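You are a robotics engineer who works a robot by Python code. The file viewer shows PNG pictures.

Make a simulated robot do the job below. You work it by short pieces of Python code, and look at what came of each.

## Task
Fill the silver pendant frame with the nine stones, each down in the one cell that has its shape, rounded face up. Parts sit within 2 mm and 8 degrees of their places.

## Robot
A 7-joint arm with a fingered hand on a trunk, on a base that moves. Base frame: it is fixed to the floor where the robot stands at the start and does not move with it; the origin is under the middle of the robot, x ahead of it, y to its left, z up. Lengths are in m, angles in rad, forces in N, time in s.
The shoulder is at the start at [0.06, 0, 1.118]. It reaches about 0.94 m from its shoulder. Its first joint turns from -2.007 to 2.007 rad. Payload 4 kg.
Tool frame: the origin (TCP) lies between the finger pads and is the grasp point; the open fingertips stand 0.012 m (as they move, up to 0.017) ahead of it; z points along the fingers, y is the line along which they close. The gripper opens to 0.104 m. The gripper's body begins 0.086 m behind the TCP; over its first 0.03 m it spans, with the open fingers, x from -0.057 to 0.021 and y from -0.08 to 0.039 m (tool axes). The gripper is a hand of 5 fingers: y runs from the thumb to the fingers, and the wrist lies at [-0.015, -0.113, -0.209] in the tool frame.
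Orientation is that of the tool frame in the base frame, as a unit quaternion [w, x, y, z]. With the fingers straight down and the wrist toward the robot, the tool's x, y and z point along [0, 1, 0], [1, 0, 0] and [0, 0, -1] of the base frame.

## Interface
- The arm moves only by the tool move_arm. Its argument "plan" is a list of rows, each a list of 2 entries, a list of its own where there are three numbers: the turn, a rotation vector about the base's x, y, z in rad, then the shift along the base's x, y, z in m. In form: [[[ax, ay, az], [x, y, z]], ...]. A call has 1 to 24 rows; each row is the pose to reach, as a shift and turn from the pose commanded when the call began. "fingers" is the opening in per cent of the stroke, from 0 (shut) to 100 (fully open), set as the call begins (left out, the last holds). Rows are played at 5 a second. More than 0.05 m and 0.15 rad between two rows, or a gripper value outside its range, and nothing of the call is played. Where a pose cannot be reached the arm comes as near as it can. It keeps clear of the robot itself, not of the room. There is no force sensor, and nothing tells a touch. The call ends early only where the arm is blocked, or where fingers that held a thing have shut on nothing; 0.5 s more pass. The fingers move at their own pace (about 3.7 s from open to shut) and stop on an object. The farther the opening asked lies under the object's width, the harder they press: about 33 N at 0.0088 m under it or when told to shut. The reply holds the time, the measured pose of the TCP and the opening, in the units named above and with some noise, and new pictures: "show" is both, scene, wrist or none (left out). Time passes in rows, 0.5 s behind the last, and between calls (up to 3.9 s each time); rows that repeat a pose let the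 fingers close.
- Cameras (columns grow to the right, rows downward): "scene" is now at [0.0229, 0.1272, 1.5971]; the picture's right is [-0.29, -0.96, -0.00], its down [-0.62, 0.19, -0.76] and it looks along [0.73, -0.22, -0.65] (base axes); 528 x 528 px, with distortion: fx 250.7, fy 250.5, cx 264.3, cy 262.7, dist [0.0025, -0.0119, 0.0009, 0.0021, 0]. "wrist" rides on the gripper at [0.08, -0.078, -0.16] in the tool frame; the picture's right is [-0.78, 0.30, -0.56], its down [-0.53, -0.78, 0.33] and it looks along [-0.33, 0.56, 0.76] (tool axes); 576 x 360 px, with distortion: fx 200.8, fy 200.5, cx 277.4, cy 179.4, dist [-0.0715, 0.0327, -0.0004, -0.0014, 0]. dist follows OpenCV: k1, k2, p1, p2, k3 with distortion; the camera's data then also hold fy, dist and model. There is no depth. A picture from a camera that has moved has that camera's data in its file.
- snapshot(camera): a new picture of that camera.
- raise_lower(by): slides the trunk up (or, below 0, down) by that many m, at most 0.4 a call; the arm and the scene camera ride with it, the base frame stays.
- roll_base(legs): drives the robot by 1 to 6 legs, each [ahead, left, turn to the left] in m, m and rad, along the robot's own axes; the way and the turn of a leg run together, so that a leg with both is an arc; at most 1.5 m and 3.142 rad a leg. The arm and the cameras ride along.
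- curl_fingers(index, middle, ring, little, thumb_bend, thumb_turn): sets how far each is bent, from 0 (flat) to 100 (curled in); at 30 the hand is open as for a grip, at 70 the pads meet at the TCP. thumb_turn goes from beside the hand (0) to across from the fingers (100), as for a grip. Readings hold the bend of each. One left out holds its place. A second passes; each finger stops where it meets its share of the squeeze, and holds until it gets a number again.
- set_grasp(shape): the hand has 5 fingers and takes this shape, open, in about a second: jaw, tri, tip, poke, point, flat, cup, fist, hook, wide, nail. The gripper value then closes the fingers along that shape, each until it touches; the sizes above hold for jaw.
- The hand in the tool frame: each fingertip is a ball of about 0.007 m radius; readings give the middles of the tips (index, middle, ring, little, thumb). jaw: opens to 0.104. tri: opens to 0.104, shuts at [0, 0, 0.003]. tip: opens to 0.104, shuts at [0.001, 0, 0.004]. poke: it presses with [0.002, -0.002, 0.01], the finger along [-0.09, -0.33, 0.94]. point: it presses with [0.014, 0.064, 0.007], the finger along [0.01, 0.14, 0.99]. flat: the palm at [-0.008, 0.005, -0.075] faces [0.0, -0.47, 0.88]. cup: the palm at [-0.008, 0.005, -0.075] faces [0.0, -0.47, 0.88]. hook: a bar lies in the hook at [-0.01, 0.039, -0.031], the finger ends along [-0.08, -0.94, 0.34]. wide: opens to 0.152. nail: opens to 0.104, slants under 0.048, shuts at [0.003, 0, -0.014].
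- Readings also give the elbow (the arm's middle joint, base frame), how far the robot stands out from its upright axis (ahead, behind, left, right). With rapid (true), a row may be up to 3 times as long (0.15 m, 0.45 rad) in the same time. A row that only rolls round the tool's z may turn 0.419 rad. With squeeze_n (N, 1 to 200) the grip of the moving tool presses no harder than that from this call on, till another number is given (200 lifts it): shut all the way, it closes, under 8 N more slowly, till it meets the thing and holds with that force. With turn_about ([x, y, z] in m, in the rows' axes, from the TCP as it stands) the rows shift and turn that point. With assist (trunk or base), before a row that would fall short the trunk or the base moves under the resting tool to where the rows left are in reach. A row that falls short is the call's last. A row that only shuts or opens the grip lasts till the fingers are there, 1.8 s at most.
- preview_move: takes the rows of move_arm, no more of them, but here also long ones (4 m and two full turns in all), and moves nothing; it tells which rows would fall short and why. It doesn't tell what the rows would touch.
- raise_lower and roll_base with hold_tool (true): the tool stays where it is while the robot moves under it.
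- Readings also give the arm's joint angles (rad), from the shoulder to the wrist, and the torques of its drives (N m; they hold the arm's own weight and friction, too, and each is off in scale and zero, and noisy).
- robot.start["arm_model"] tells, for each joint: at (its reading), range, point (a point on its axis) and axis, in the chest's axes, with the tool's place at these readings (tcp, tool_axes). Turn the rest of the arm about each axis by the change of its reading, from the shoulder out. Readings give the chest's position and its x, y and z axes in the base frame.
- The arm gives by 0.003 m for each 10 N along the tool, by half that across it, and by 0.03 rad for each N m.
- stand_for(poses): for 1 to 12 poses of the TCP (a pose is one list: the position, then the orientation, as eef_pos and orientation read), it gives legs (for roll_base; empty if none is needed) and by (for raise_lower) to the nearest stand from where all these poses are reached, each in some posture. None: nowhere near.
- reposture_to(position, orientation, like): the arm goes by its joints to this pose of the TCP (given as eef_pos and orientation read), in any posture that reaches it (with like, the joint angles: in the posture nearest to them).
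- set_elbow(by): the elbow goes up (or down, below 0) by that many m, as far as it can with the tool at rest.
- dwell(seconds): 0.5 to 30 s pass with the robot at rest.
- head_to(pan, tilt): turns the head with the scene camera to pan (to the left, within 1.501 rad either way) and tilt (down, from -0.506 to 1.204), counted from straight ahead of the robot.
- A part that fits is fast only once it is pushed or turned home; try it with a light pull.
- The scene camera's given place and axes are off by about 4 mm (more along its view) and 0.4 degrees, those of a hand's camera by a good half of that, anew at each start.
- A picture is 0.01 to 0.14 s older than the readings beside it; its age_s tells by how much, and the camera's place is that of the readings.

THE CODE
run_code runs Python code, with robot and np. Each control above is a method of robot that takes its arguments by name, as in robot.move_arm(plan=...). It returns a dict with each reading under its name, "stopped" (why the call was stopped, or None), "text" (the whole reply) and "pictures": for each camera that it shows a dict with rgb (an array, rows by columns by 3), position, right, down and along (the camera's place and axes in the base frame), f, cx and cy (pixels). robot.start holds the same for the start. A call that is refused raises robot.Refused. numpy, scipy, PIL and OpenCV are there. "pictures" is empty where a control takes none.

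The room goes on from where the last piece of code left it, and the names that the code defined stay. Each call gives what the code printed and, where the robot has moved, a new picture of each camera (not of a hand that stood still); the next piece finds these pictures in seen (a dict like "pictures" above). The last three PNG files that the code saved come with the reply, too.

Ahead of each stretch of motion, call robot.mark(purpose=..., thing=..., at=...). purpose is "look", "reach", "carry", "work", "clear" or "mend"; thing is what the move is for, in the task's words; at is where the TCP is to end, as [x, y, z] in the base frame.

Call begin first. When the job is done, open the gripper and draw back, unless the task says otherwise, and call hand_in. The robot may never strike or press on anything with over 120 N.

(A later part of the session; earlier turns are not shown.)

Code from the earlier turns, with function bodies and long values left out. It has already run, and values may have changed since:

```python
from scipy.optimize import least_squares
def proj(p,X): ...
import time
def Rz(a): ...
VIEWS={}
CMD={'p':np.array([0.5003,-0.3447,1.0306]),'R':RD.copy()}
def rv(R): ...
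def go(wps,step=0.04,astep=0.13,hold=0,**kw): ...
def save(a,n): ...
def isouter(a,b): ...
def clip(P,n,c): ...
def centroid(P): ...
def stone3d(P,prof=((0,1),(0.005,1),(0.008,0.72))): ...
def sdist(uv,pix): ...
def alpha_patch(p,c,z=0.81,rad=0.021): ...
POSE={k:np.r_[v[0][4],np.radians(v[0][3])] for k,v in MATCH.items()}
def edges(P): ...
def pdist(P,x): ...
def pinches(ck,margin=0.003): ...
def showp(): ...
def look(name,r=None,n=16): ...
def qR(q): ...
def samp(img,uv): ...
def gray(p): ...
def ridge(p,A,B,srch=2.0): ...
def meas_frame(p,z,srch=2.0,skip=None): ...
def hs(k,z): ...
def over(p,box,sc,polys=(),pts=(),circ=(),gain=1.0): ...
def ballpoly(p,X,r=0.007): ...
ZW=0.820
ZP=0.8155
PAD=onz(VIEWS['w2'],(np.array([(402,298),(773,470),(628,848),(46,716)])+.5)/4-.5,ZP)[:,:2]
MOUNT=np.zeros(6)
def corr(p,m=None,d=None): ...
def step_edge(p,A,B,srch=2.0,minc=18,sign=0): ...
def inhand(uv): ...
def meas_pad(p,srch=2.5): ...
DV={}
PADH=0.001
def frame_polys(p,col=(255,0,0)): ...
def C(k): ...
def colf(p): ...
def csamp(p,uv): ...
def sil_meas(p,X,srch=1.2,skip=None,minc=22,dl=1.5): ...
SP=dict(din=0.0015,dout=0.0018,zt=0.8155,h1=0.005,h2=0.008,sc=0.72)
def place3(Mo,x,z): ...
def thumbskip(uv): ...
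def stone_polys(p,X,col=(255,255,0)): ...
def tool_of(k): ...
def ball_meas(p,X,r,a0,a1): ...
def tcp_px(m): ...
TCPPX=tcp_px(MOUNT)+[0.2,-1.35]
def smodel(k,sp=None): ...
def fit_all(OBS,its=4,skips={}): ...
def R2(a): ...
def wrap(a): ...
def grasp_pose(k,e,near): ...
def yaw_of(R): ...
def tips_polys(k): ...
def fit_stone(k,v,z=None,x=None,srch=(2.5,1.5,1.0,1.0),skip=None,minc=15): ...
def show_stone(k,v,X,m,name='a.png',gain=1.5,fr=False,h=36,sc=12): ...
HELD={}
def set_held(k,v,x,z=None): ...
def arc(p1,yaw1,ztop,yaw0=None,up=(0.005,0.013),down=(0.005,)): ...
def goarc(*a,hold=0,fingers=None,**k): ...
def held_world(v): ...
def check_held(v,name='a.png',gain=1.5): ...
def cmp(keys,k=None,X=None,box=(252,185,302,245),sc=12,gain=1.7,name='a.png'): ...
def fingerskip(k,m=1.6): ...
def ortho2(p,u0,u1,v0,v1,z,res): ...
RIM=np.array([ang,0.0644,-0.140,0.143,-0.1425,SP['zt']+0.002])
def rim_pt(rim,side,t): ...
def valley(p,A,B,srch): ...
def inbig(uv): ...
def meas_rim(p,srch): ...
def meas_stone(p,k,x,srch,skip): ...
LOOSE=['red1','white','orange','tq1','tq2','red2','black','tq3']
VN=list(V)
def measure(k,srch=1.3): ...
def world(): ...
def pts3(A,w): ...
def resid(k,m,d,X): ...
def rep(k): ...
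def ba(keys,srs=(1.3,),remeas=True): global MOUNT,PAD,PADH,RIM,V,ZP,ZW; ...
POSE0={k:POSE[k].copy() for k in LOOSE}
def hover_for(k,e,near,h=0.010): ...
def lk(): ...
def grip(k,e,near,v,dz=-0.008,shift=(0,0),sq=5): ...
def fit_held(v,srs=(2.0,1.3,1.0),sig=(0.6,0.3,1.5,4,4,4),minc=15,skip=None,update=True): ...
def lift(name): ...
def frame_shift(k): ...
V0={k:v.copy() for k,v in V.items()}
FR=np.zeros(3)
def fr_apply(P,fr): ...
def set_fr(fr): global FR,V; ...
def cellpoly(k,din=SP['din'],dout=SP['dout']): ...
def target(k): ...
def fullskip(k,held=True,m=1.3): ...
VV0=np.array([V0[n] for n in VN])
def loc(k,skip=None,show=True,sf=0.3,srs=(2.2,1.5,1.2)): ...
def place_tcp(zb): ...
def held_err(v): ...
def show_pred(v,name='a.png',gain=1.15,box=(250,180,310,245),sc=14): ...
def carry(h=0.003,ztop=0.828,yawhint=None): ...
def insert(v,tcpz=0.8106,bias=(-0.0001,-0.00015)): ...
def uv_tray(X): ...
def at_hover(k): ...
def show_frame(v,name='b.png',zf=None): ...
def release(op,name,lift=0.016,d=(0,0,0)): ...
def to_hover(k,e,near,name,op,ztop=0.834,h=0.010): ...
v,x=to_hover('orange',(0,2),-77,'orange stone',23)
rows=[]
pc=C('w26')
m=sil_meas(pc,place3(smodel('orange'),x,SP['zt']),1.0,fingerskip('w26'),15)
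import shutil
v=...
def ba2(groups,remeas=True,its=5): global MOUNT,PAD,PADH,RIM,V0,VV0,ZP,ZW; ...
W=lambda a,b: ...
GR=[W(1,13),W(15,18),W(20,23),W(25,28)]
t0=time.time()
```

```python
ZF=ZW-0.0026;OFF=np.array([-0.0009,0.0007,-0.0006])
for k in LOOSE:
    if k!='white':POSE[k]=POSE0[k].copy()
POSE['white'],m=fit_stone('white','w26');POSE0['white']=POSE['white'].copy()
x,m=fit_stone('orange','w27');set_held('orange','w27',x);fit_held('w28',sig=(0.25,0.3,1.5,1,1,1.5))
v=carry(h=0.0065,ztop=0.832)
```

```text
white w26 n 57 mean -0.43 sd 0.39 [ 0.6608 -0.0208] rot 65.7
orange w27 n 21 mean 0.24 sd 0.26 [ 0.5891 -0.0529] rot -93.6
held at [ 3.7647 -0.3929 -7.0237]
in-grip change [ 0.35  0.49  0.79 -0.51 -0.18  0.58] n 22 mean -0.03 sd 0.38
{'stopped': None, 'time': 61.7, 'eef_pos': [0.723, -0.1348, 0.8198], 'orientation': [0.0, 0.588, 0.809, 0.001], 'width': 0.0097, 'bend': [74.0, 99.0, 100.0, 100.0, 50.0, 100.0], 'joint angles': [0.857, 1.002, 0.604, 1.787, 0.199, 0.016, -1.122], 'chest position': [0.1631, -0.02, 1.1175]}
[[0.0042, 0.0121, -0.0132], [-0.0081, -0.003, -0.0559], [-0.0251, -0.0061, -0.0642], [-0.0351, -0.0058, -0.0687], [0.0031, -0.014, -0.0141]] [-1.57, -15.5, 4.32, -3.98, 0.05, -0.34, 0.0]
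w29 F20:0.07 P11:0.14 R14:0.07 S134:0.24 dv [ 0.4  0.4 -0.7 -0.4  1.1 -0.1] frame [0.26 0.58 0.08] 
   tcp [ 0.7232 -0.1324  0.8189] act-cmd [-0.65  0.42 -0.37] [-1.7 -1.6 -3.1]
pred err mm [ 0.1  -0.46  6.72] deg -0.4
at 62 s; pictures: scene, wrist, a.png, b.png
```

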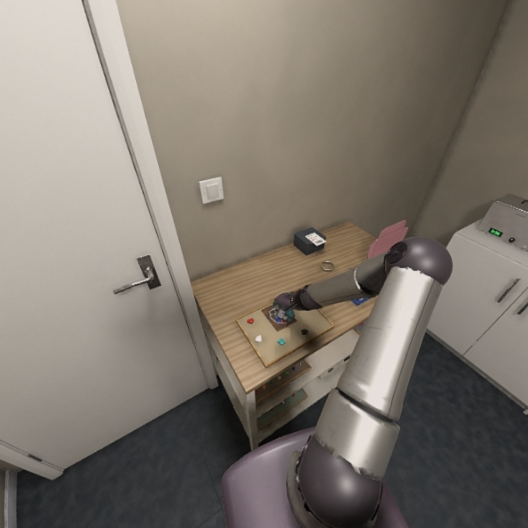

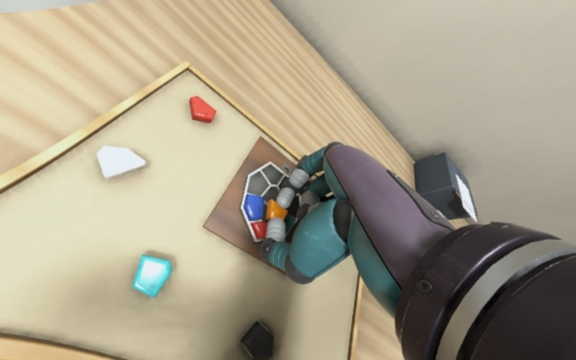

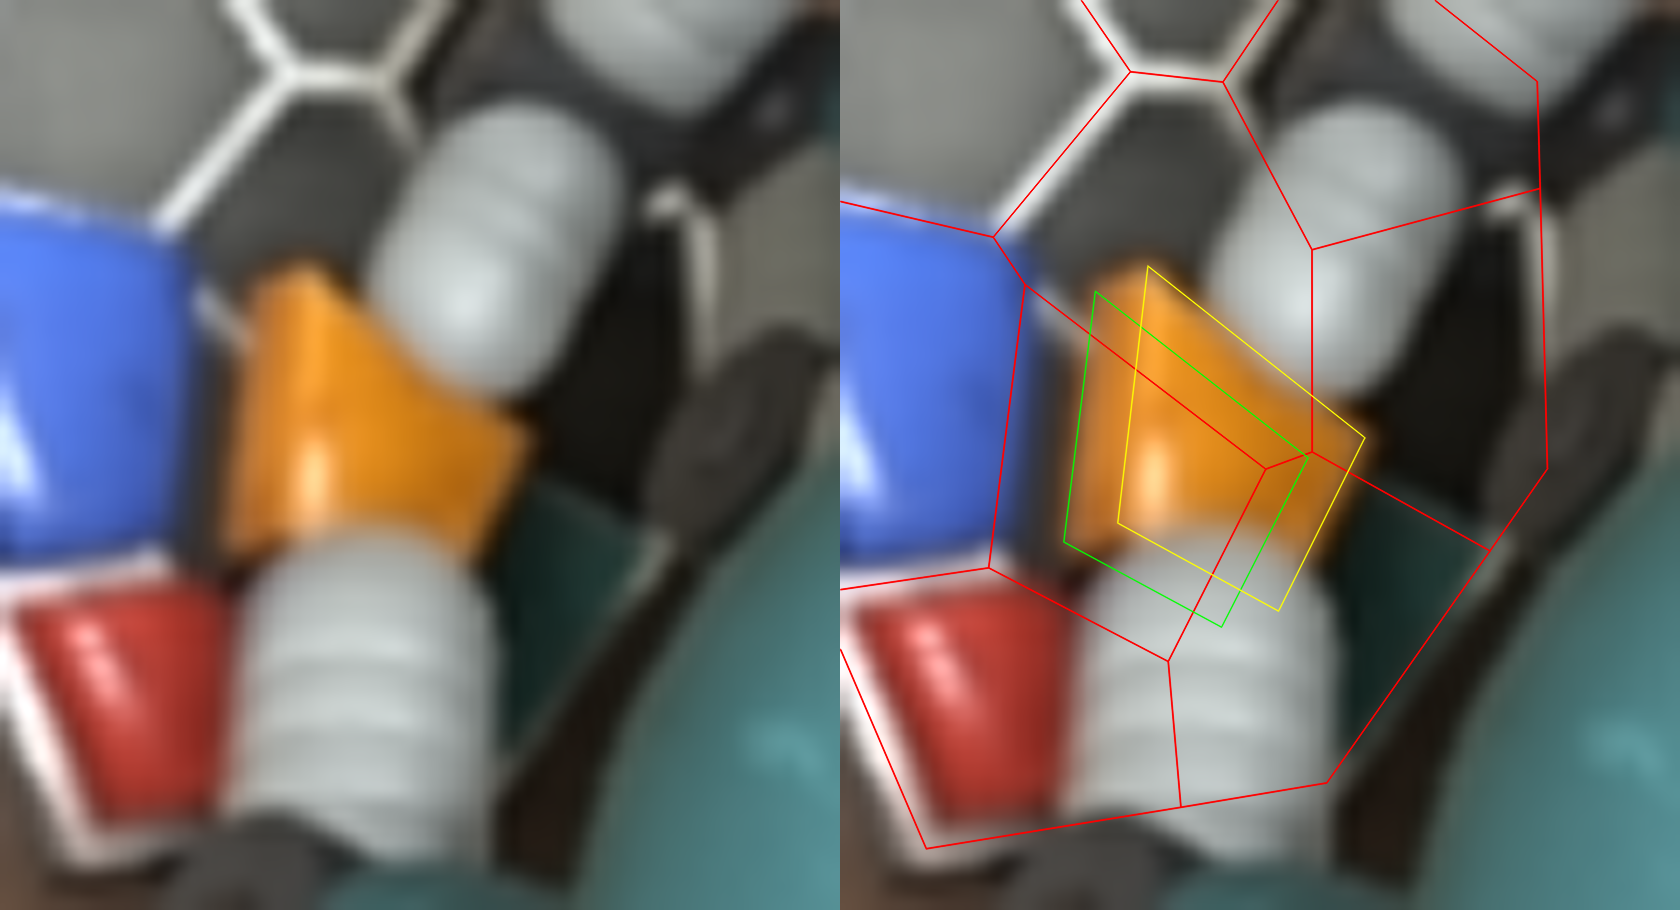

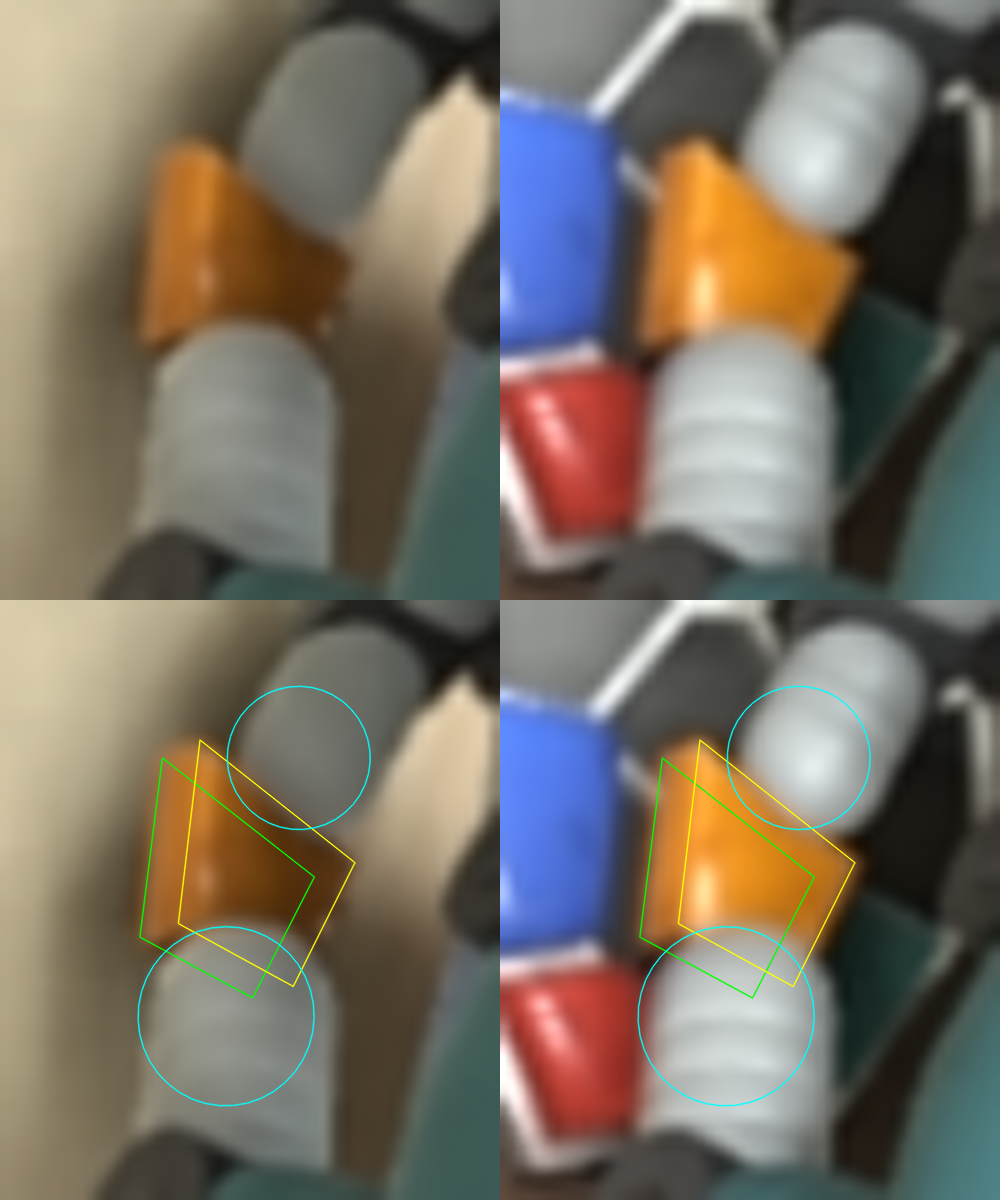

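```python
fit_held(v,srs=(1.0,1.0),sig=(0.15,0.15,0.4,0.5,0.5,1.0))
v=insert(v,tcpz=0.8149,bias=(0,-0.0001))
```

```text
in-grip change [ 0.01 -0.05 -0.19 -0.06 -0.15  0.13] n 21 mean 0.25 sd 0.21
{'stopped': None, 'time': 62.6, 'eef_pos': [0.7224, -0.1339, 0.8151], 'orientation': [0.001, 0.583, 0.812, -0.001], 'width': 0.0097, 'bend': [74.0, 99.0, 100.0, 100.0, 50.0, 100.0], 'joint angles': [0.859, 1.012, 0.606, 1.782, 0.19, 0.019, -1.129], 'chest position': [0.163, -0.02, 1.1176]}
[[0.0042, 0.0121, -0.0132], [-0.0081, -0.003, -0.0559], [-0.0251, -0.0061, -0.0642], [-0.0351, -0.0058, -0.0687], [0.0031, -0.014, -0.0141]] [-1.72, -14.78, 4.29, -4.07, -0.01, -0.53, -0.01]
w30 F20:0.07 P10:0.11 R14:0.11 S101:0.20 dv [-0.2  0.3 -0.  -0.6 -0.1 -0.2] frame [0.16 0.56 0.09] 
   tcp [ 0.723  -0.1314  0.8155] act-cmd [-0.82  0.95  0.21] [-0.5  0.9 -1.9]
pred err mm [-0.05  0.44  3.52] deg 0.1
at 63 s; pictures: scene, wrist, a.png, b.png
```

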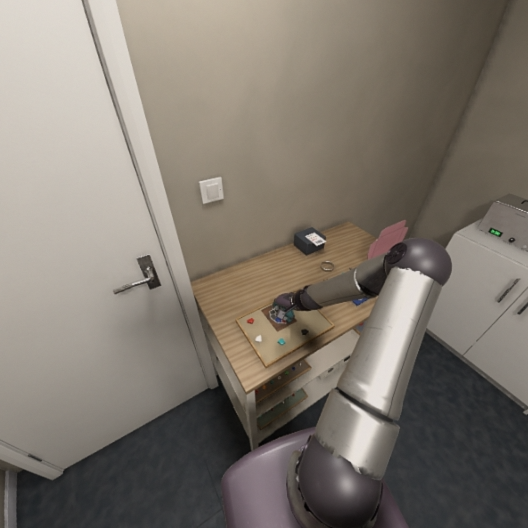

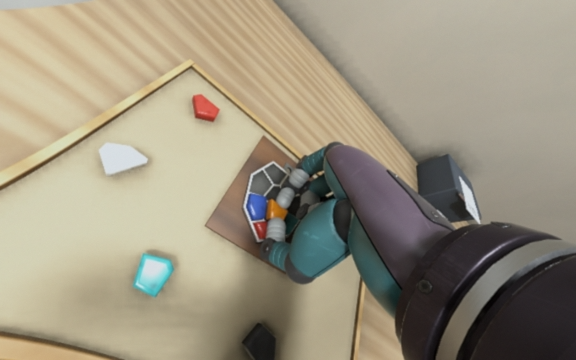

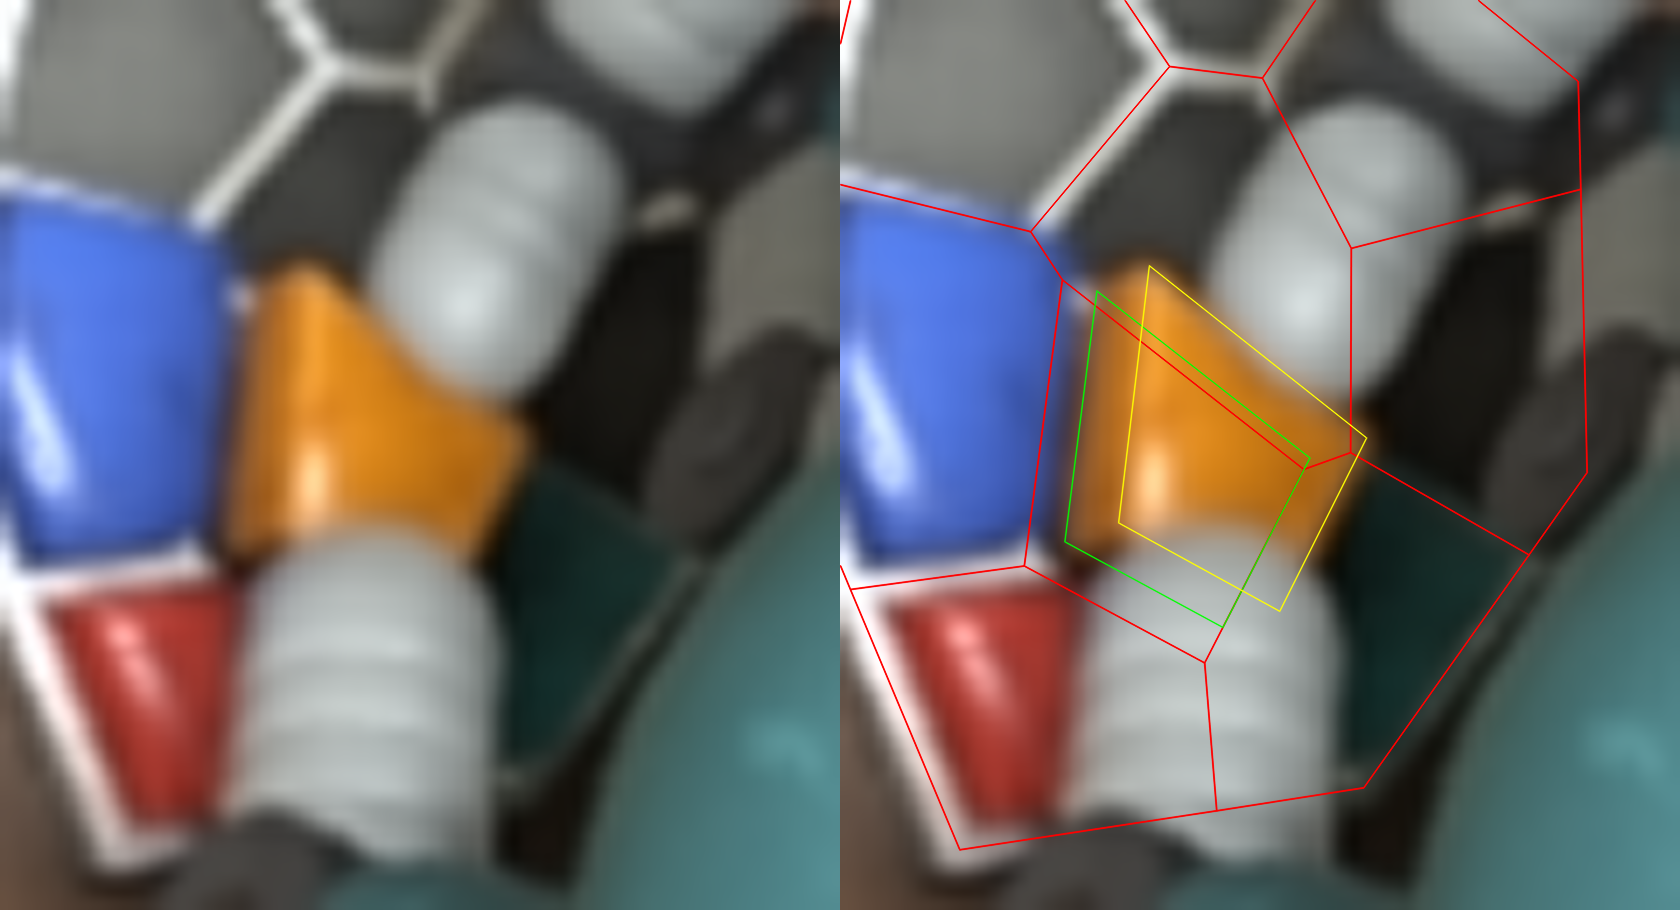

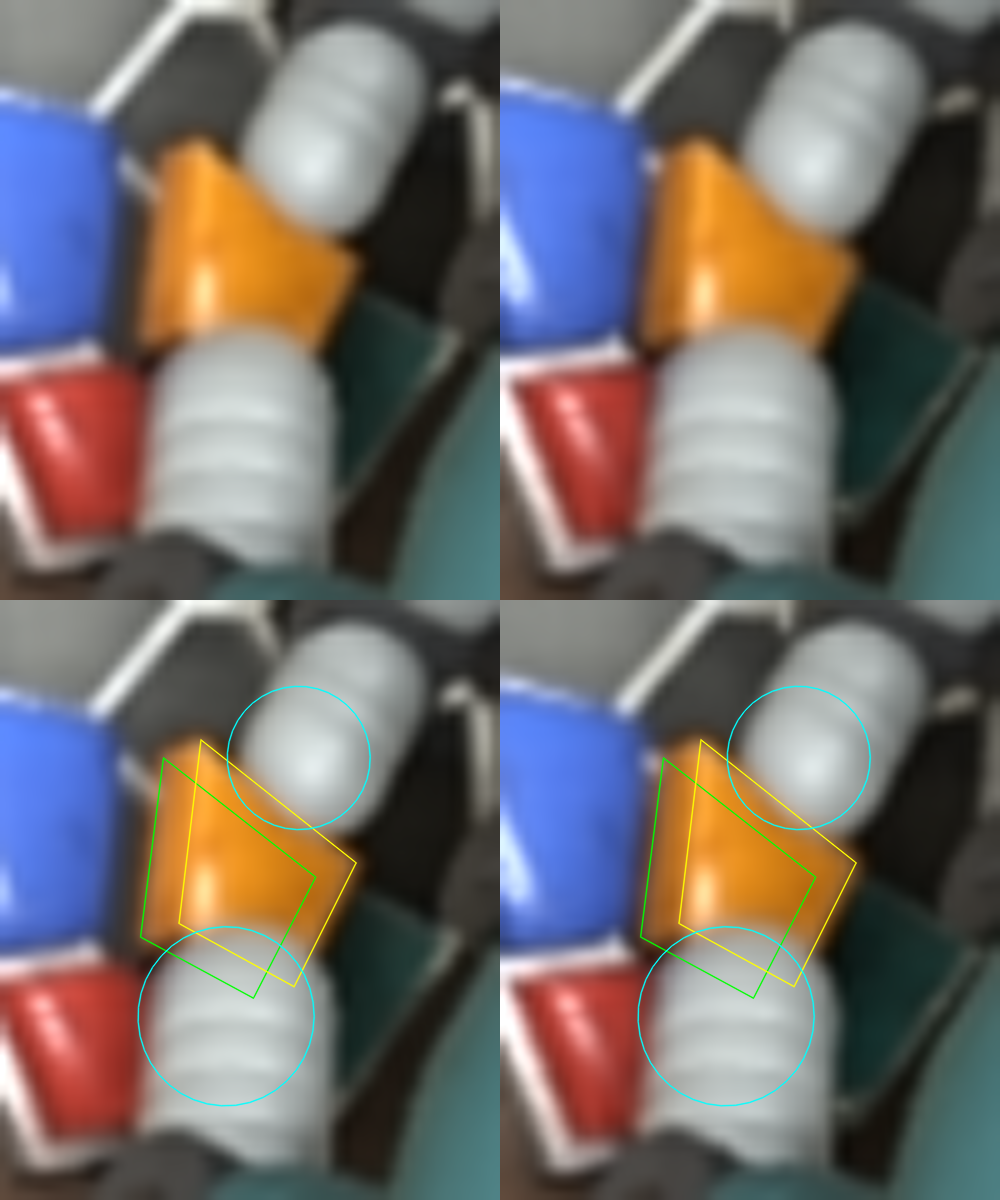

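```python
r=go([(CMD['p']+[0.00003,-0.00035,-0.0002],CMD['R'])]);print(r['joint torques']);v=lk();show_pred(v)
```

```text
{'stopped': None, 'time': 63.1, 'eef_pos': [0.7224, -0.1339, 0.8149], 'orientation': [0.001, 0.585, 0.811, -0.001], 'width': 0.0098, 'bend': [74.0, 99.0, 100.0, 100.0, 50.0, 100.0], 'joint angles': [0.857, 1.012, 0.606, 1.782, 0.19, 0.019, -1.129], 'chest position': [0.1629, -0.02, 1.1176]}
[-1.32, -14.41, 4.11, -3.67, -0.04, -0.33, -0.06]
w31 F20:0.08 P10:0.11 R14:0.10 S102:0.21 dv [-0.1  0.4 -0.1 -0.5 -0.  -0.2] frame [0.17 0.55 0.06] 
   tcp [ 0.723  -0.1314  0.8153] act-cmd [-0.94  1.3   0.19] [-0.4  1.5 -2.3]
pred err mm [-0.15  0.44  3.3 ] deg 0.1
at 63 s; pictures: scene, wrist, a.png
```

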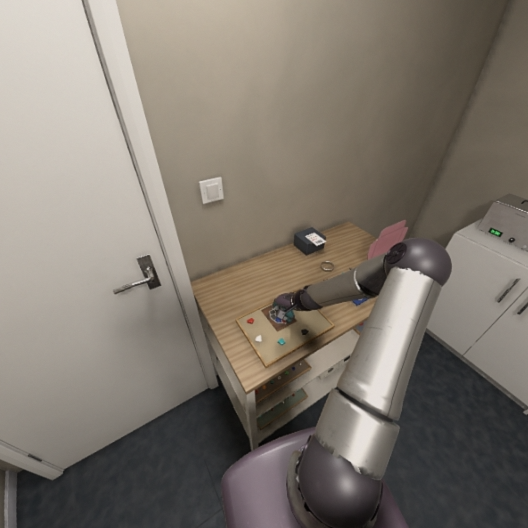

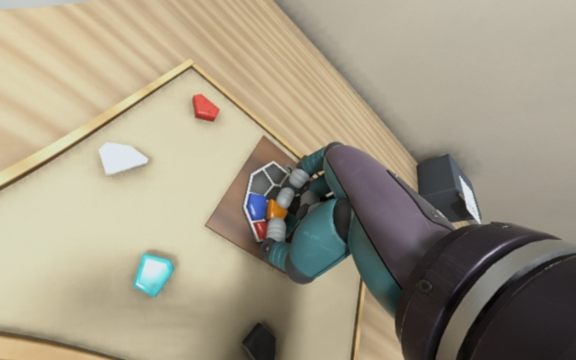

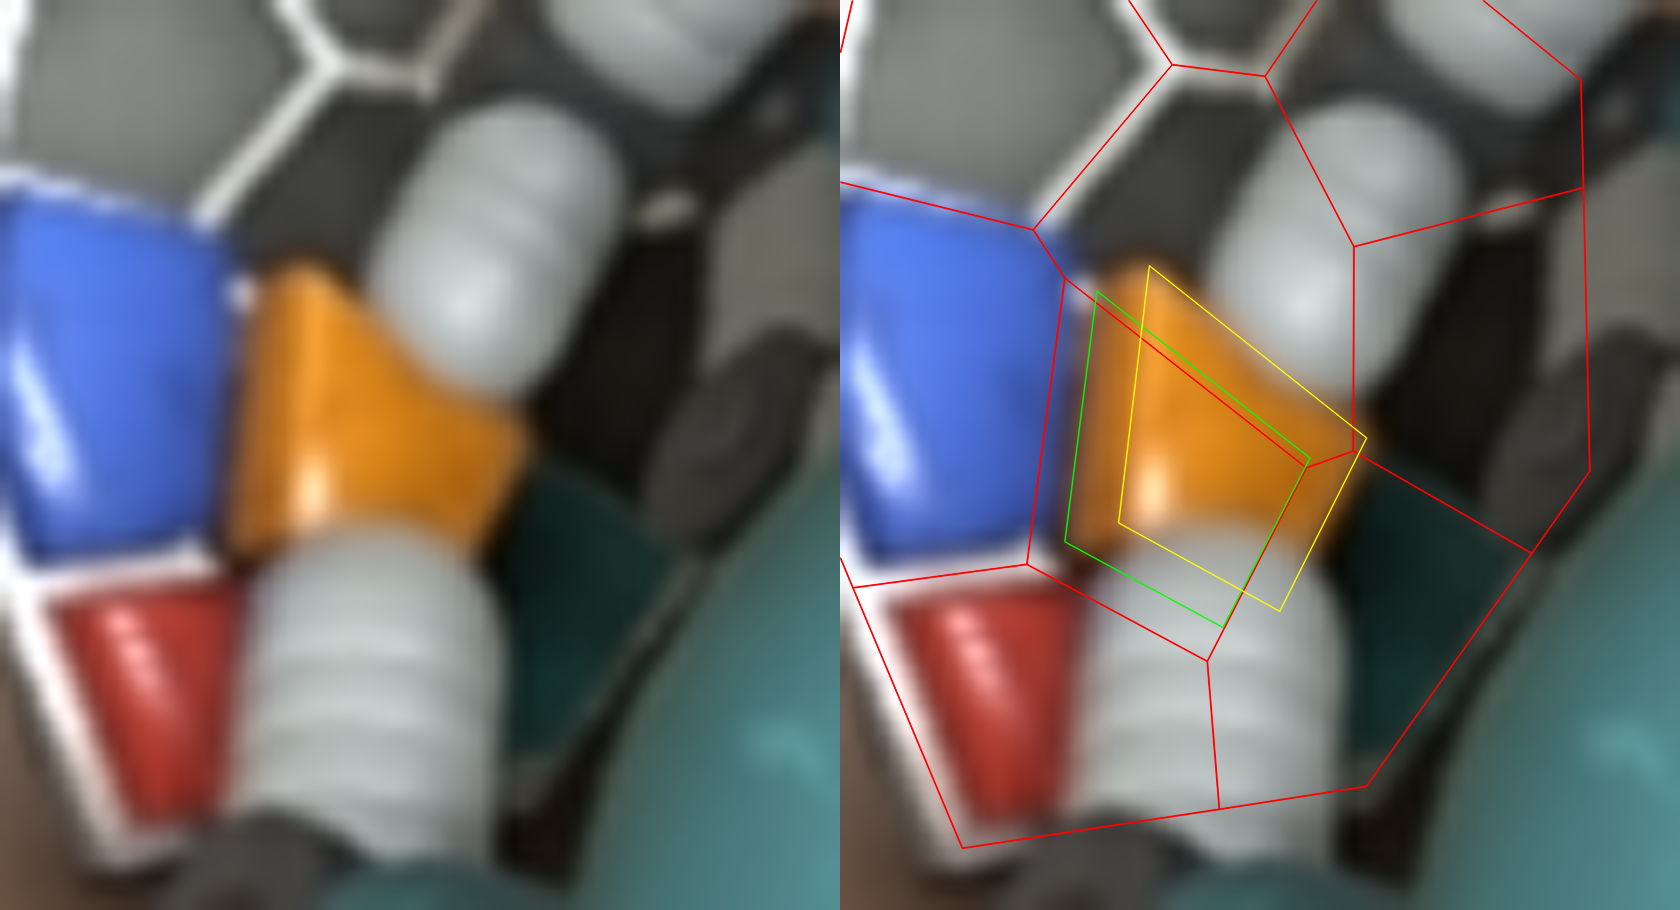

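```python
r=go([(CMD['p']+[0.0001,-0.0007,0.0003],CMD['R'])]);print(r['joint torques']);v=lk();show_pred(v)
```

```text
{'stopped': None, 'time': 63.9, 'eef_pos': [0.7239, -0.1334, 0.8167], 'orientation': [0.001, 0.585, 0.811, -0.001], 'width': 0.0098, 'bend': [74.0, 99.0, 100.0, 100.0, 50.0, 100.0], 'joint angles': [0.857, 1.014, 0.604, 1.778, 0.19, 0.023, -1.129], 'chest position': [0.1629, -0.02, 1.1176]}
[-1.11, -14.54, 3.96, -4.23, -0.03, -0.54, -0.02]
w32 F20:0.05 P10:0.13 R14:0.10 S102:0.21 dv [ 0.5  0.4 -1.1 -0.3  0.2 -0.5] frame [0.32 0.49 0.09] 
   tcp [ 0.7234 -0.1325  0.8152] act-cmd [-0.58  0.94 -0.17] [-1.4  1.3 -1.6]
pred err mm [ 0.16 -0.55  3.23] deg 0.1
at 64 s; pictures: scene, wrist, a.png
```

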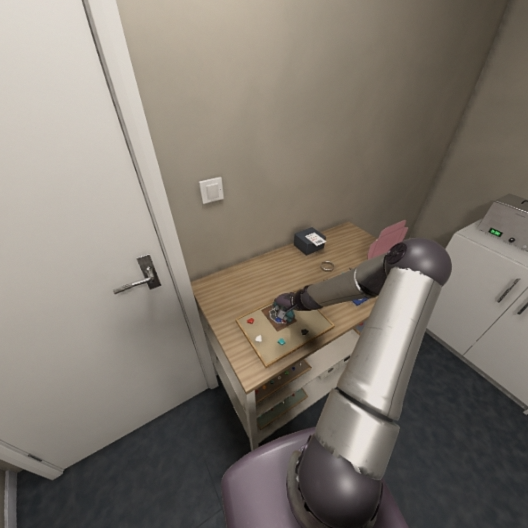

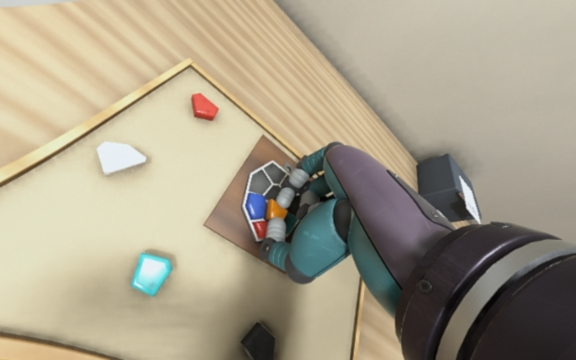

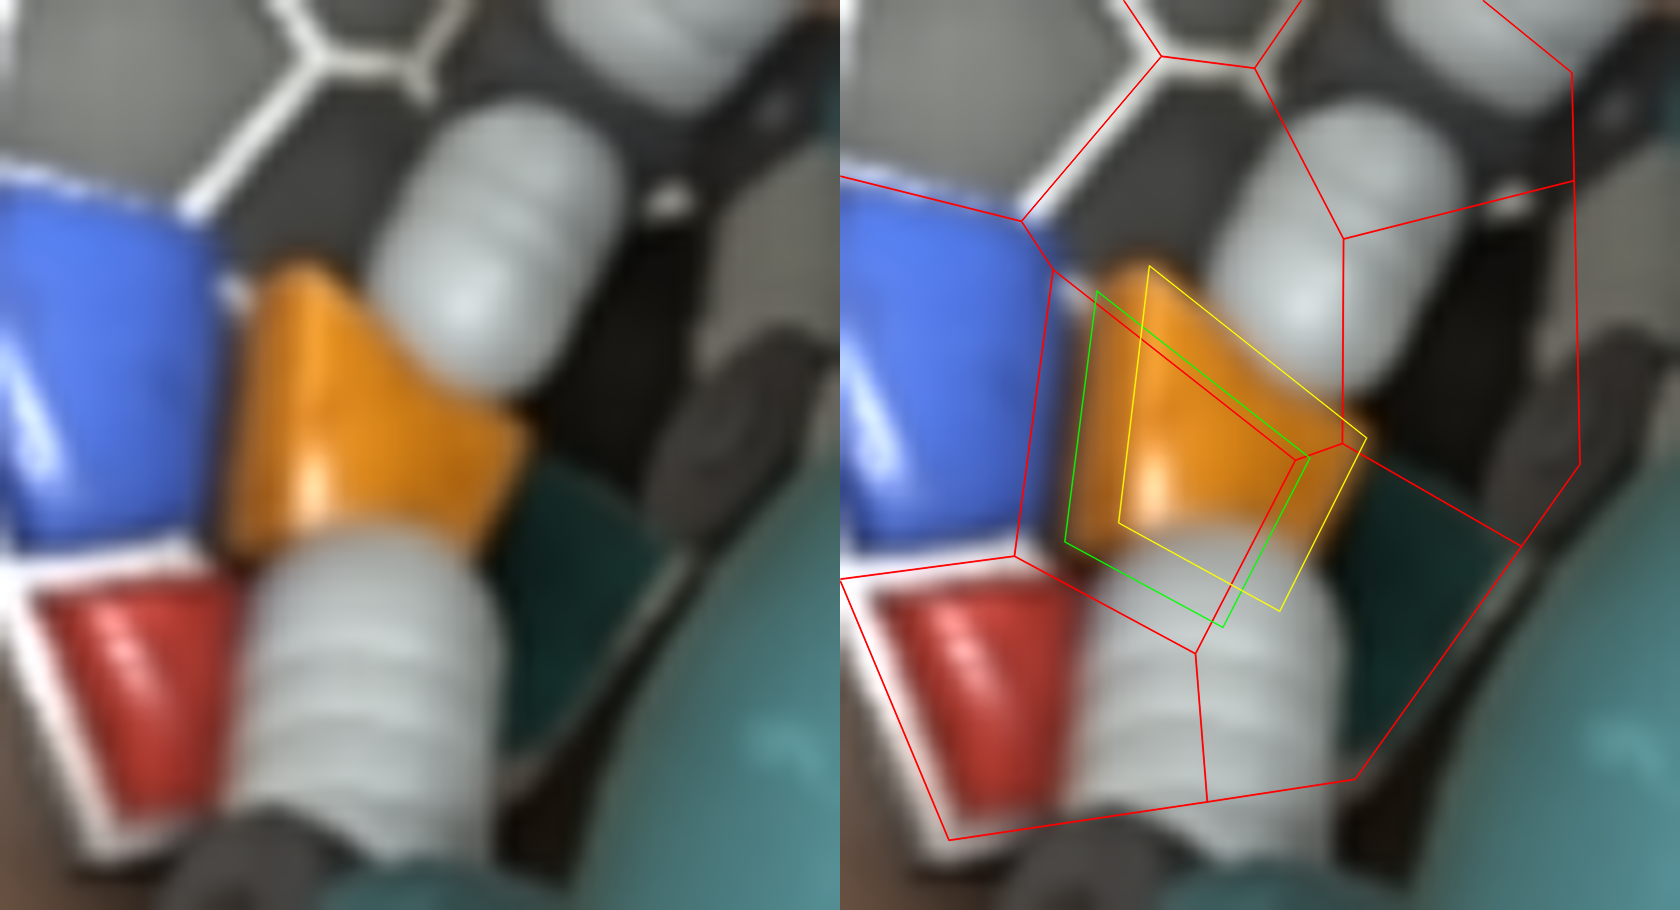

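```python
r=go([(CMD['p']+[-0.0001,0.0005,-0.0001],CMD['R'])]);print(r['joint torques'])
```

```text
{'stopped': None, 'time': 64.2, 'eef_pos': [0.7238, -0.1333, 0.8166], 'orientation': [0.001, 0.585, 0.811, -0.001], 'width': 0.0098, 'bend': [74.0, 99.0, 100.0, 100.0, 50.0, 100.0], 'joint angles': [0.857, 1.014, 0.604, 1.778, 0.19, 0.021, -1.129], 'chest position': [0.1629, -0.02, 1.1176]}
[-1.38, -14.79, 3.91, -3.89, 0.02, -0.39, -0.03]
at 64 s; pictures: scene, wrist
```

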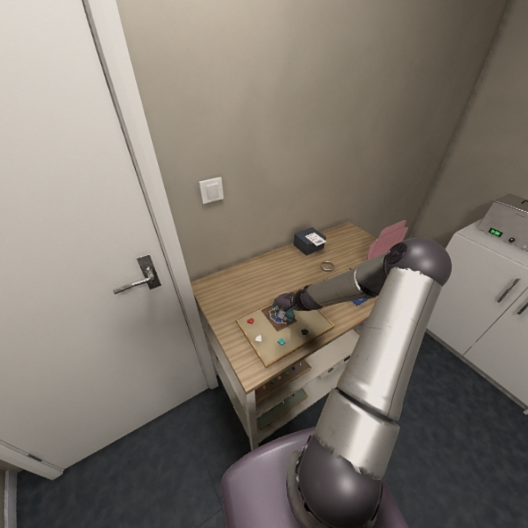

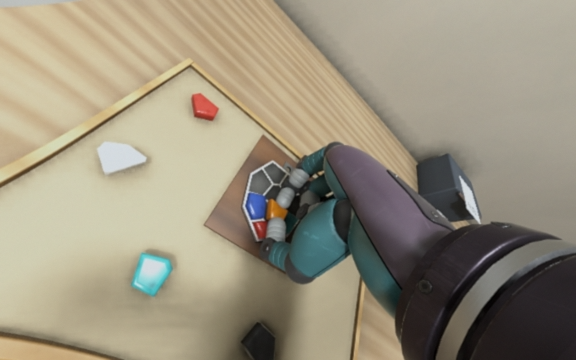

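```python
v=lk();show_pred(v)
```

```text
w33 F20:0.06 P10:0.12 R14:0.08 S102:0.25 dv [ 0.5  0.4 -1.1 -0.3  0.3 -0.6] frame [0.3  0.51 0.1 ] 
   tcp [ 0.7233 -0.1324  0.8152] act-cmd [-0.64  0.54 -0.05] [-1.3  1.3 -1.7]
pred err mm [ 0.02 -0.46  3.25] deg 0.1
at 66 s; pictures: a.png
```

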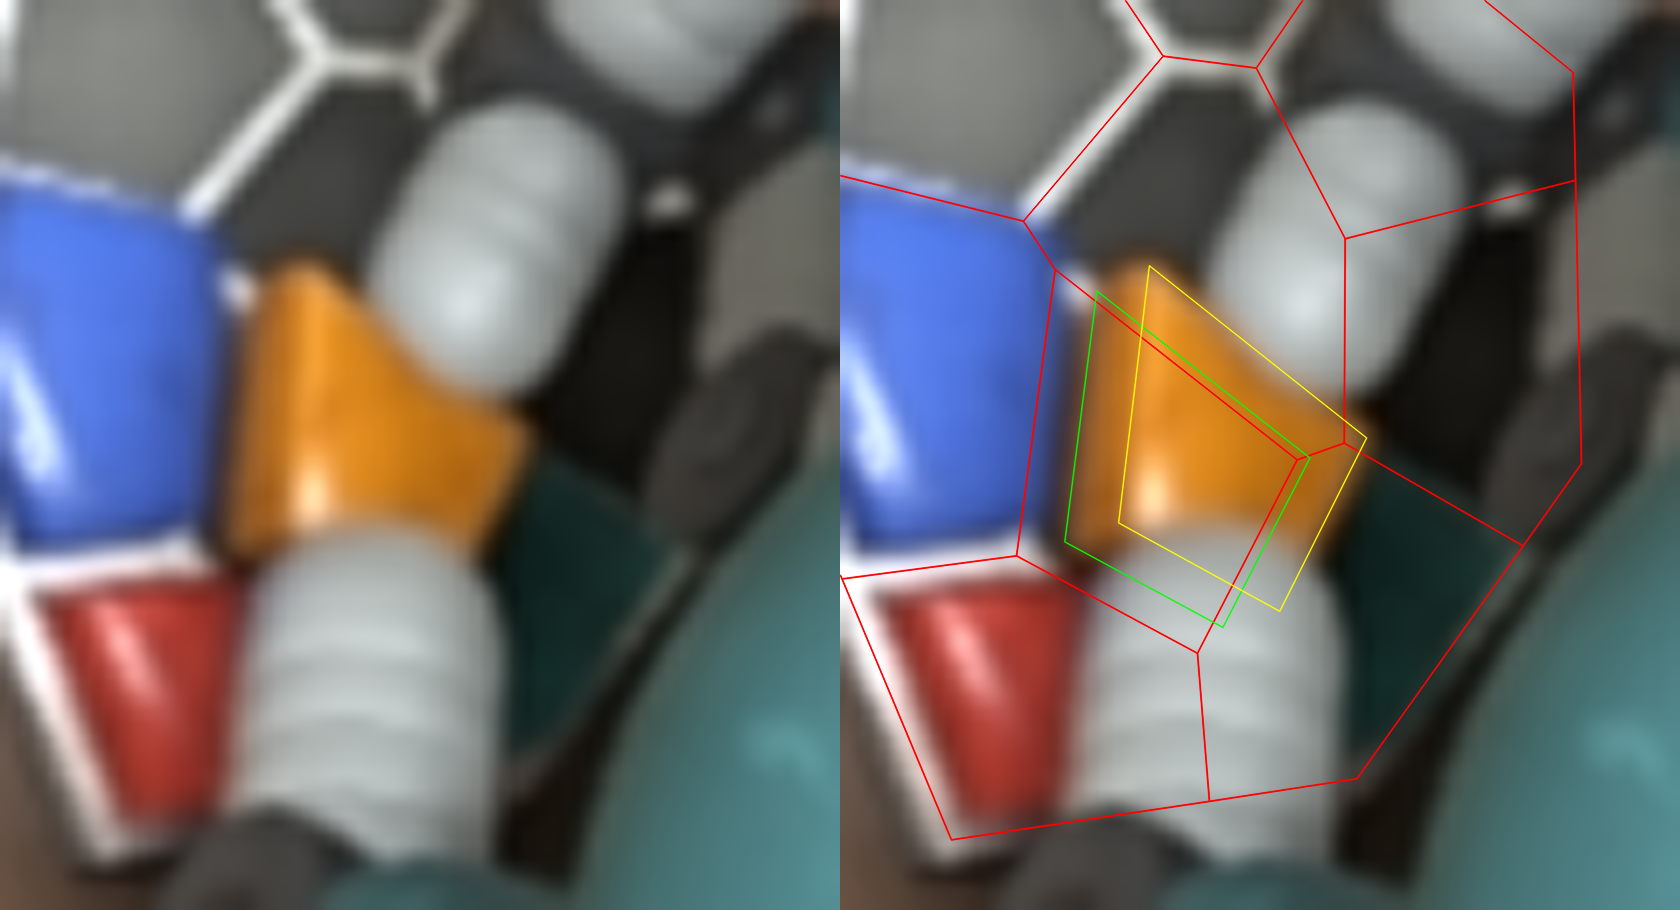

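```python
P=CMD['p'].copy();r=go([(P+[0,0,0.0013],CMD['R']),(P+[0,0,0.0001],CMD['R'])]);print(r['joint torques']);v=lk();show_pred(v)
```

```text
{'stopped': None, 'time': 70.0, 'eef_pos': [0.7239, -0.1332, 0.8171], 'orientation': [0.0, 0.585, 0.811, -0.002], 'width': 0.0094, 'bend': [74.0, 99.0, 100.0, 100.0, 50.0, 100.0], 'joint angles': [0.857, 1.012, 0.604, 1.778, 0.19, 0.023, -1.129], 'chest position': [0.1629, -0.02, 1.1175]}
[-1.36, -14.43, 3.67, -3.28, 0.0, -0.34, -0.03]
w34 F20:0.05 P11:0.16 R14:0.07 S101:0.20 dv [ 0.3  0.9 -1.7 -0.   0.1 -0.4] frame [0.3  0.46 0.1 ] 
   tcp [ 0.7234 -0.1322  0.8158] act-cmd [-0.46  0.71  0.47] [-2.4  2.1 -1.8]
pred err mm [ 0.21 -0.23  3.86] deg 0.1
at 70 s; pictures: scene, wrist, a.png
```

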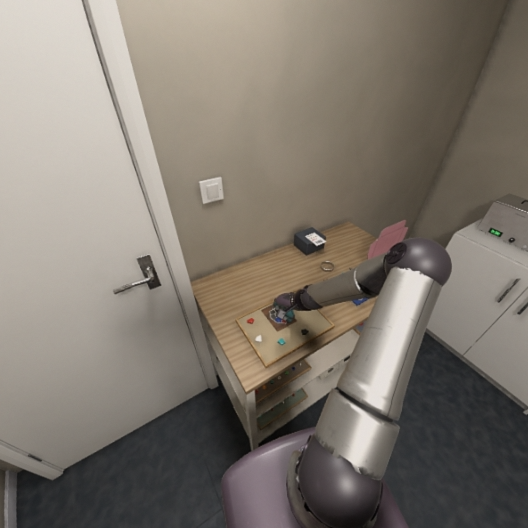

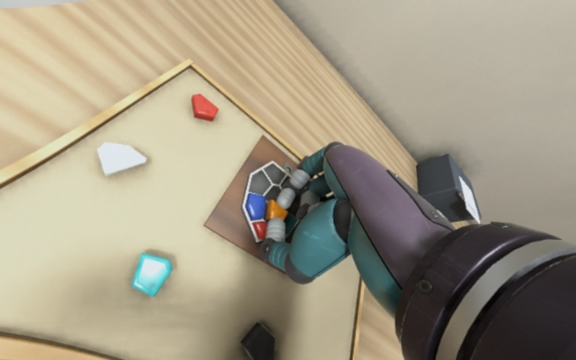

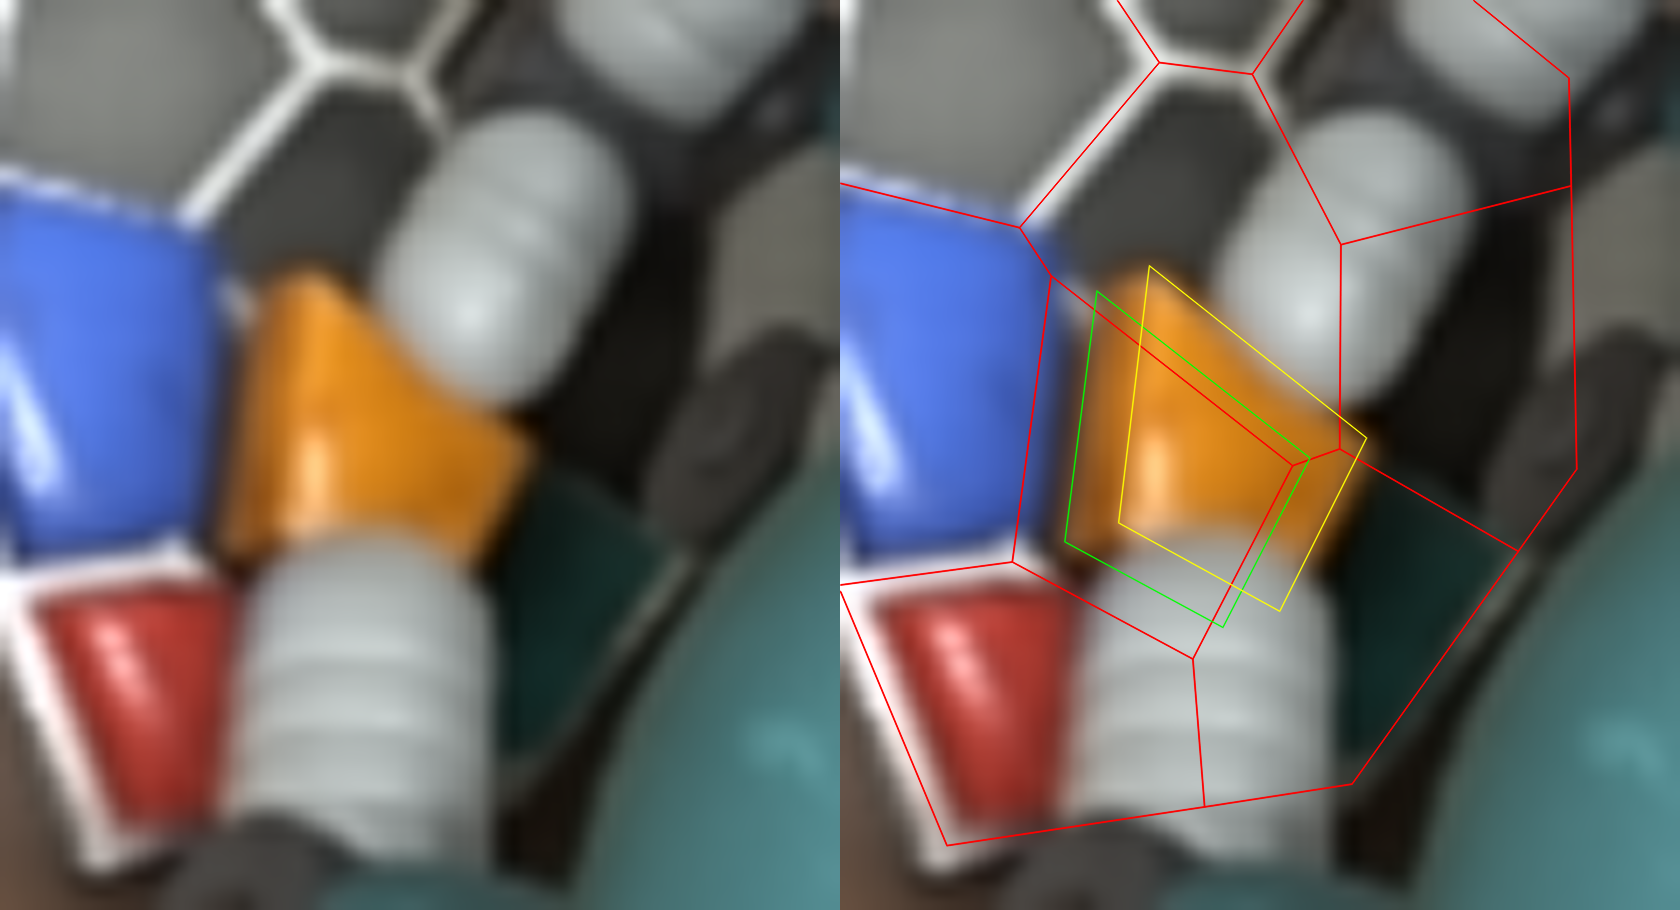

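```python
v=lk();fit_held(v,srs=(1.2,1.0),sig=(0.6,0.6,0.2,0.5,0.5,2.0));e,a=held_err(v);print(e*1e3,np.degrees(a))
if np.linalg.norm(e[:2])>0.00045:
    Rn=Rz(-a*0.7)@CMD['R'];r=go([(CMD['p']-np.r_[e[:2],0]-(Rn-CMD['R'])@HELD['p'],Rn)]);v=lk();fit_held(v,srs=(1.2,1.0),sig=(0.6,0.6,0.2,0.5,0.5,2.0))
show_pred(v)
```

```text
w35 F20:0.05 P10:0.15 R14:0.07 S101:0.20 dv [ 0.3  0.9 -1.6 -0.1  0.1 -0.4] frame [0.28 0.39 0.09] 
   tcp [ 0.7233 -0.1322  0.8157] act-cmd [-0.57  0.74  0.35] [-2.6  2.1 -1.8]
in-grip change [-0.23 -0.39 -0.08 -0.05 -0.12  0.55] n 20 mean 0.23 sd 0.20
[-0.1697 -0.4812  3.8247] -0.4884604559665857
{'stopped': None, 'time': 75.9, 'eef_pos': [0.7236, -0.1332, 0.8163], 'orientation': [-0.001, 0.581, 0.814, -0.001], 'width': 0.0094, 'bend': [74.0, 99.0, 100.0, 100.0, 50.0, 100.0], 'joint angles': [0.857, 1.012, 0.604, 1.777, 0.187, 0.028, -1.131], 'chest position': [0.1629, -0.02, 1.1175]}
w36 F20:0.07 P10:0.15 R14:0.08 S101:0.26 dv [ 0.4 -0.9 -0.3 -0.3 -0.2 -0.5] frame [0.32 0.44 0.1 ] 
   tcp [ 0.7234 -0.1318  0.8157] act-cmd [-0.73  0.65  0.34] [-3.2  3.5 -2.3]
in-grip change [ 0.01 -0.13 -0.08 -0.04 -0.14 -0.19] n 20 mean 0.20 sd 0.16
pred err mm [-0.31 -0.17  3.9 ] deg 0.0
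at 76 s; pictures: scene, wrist, a.png
```

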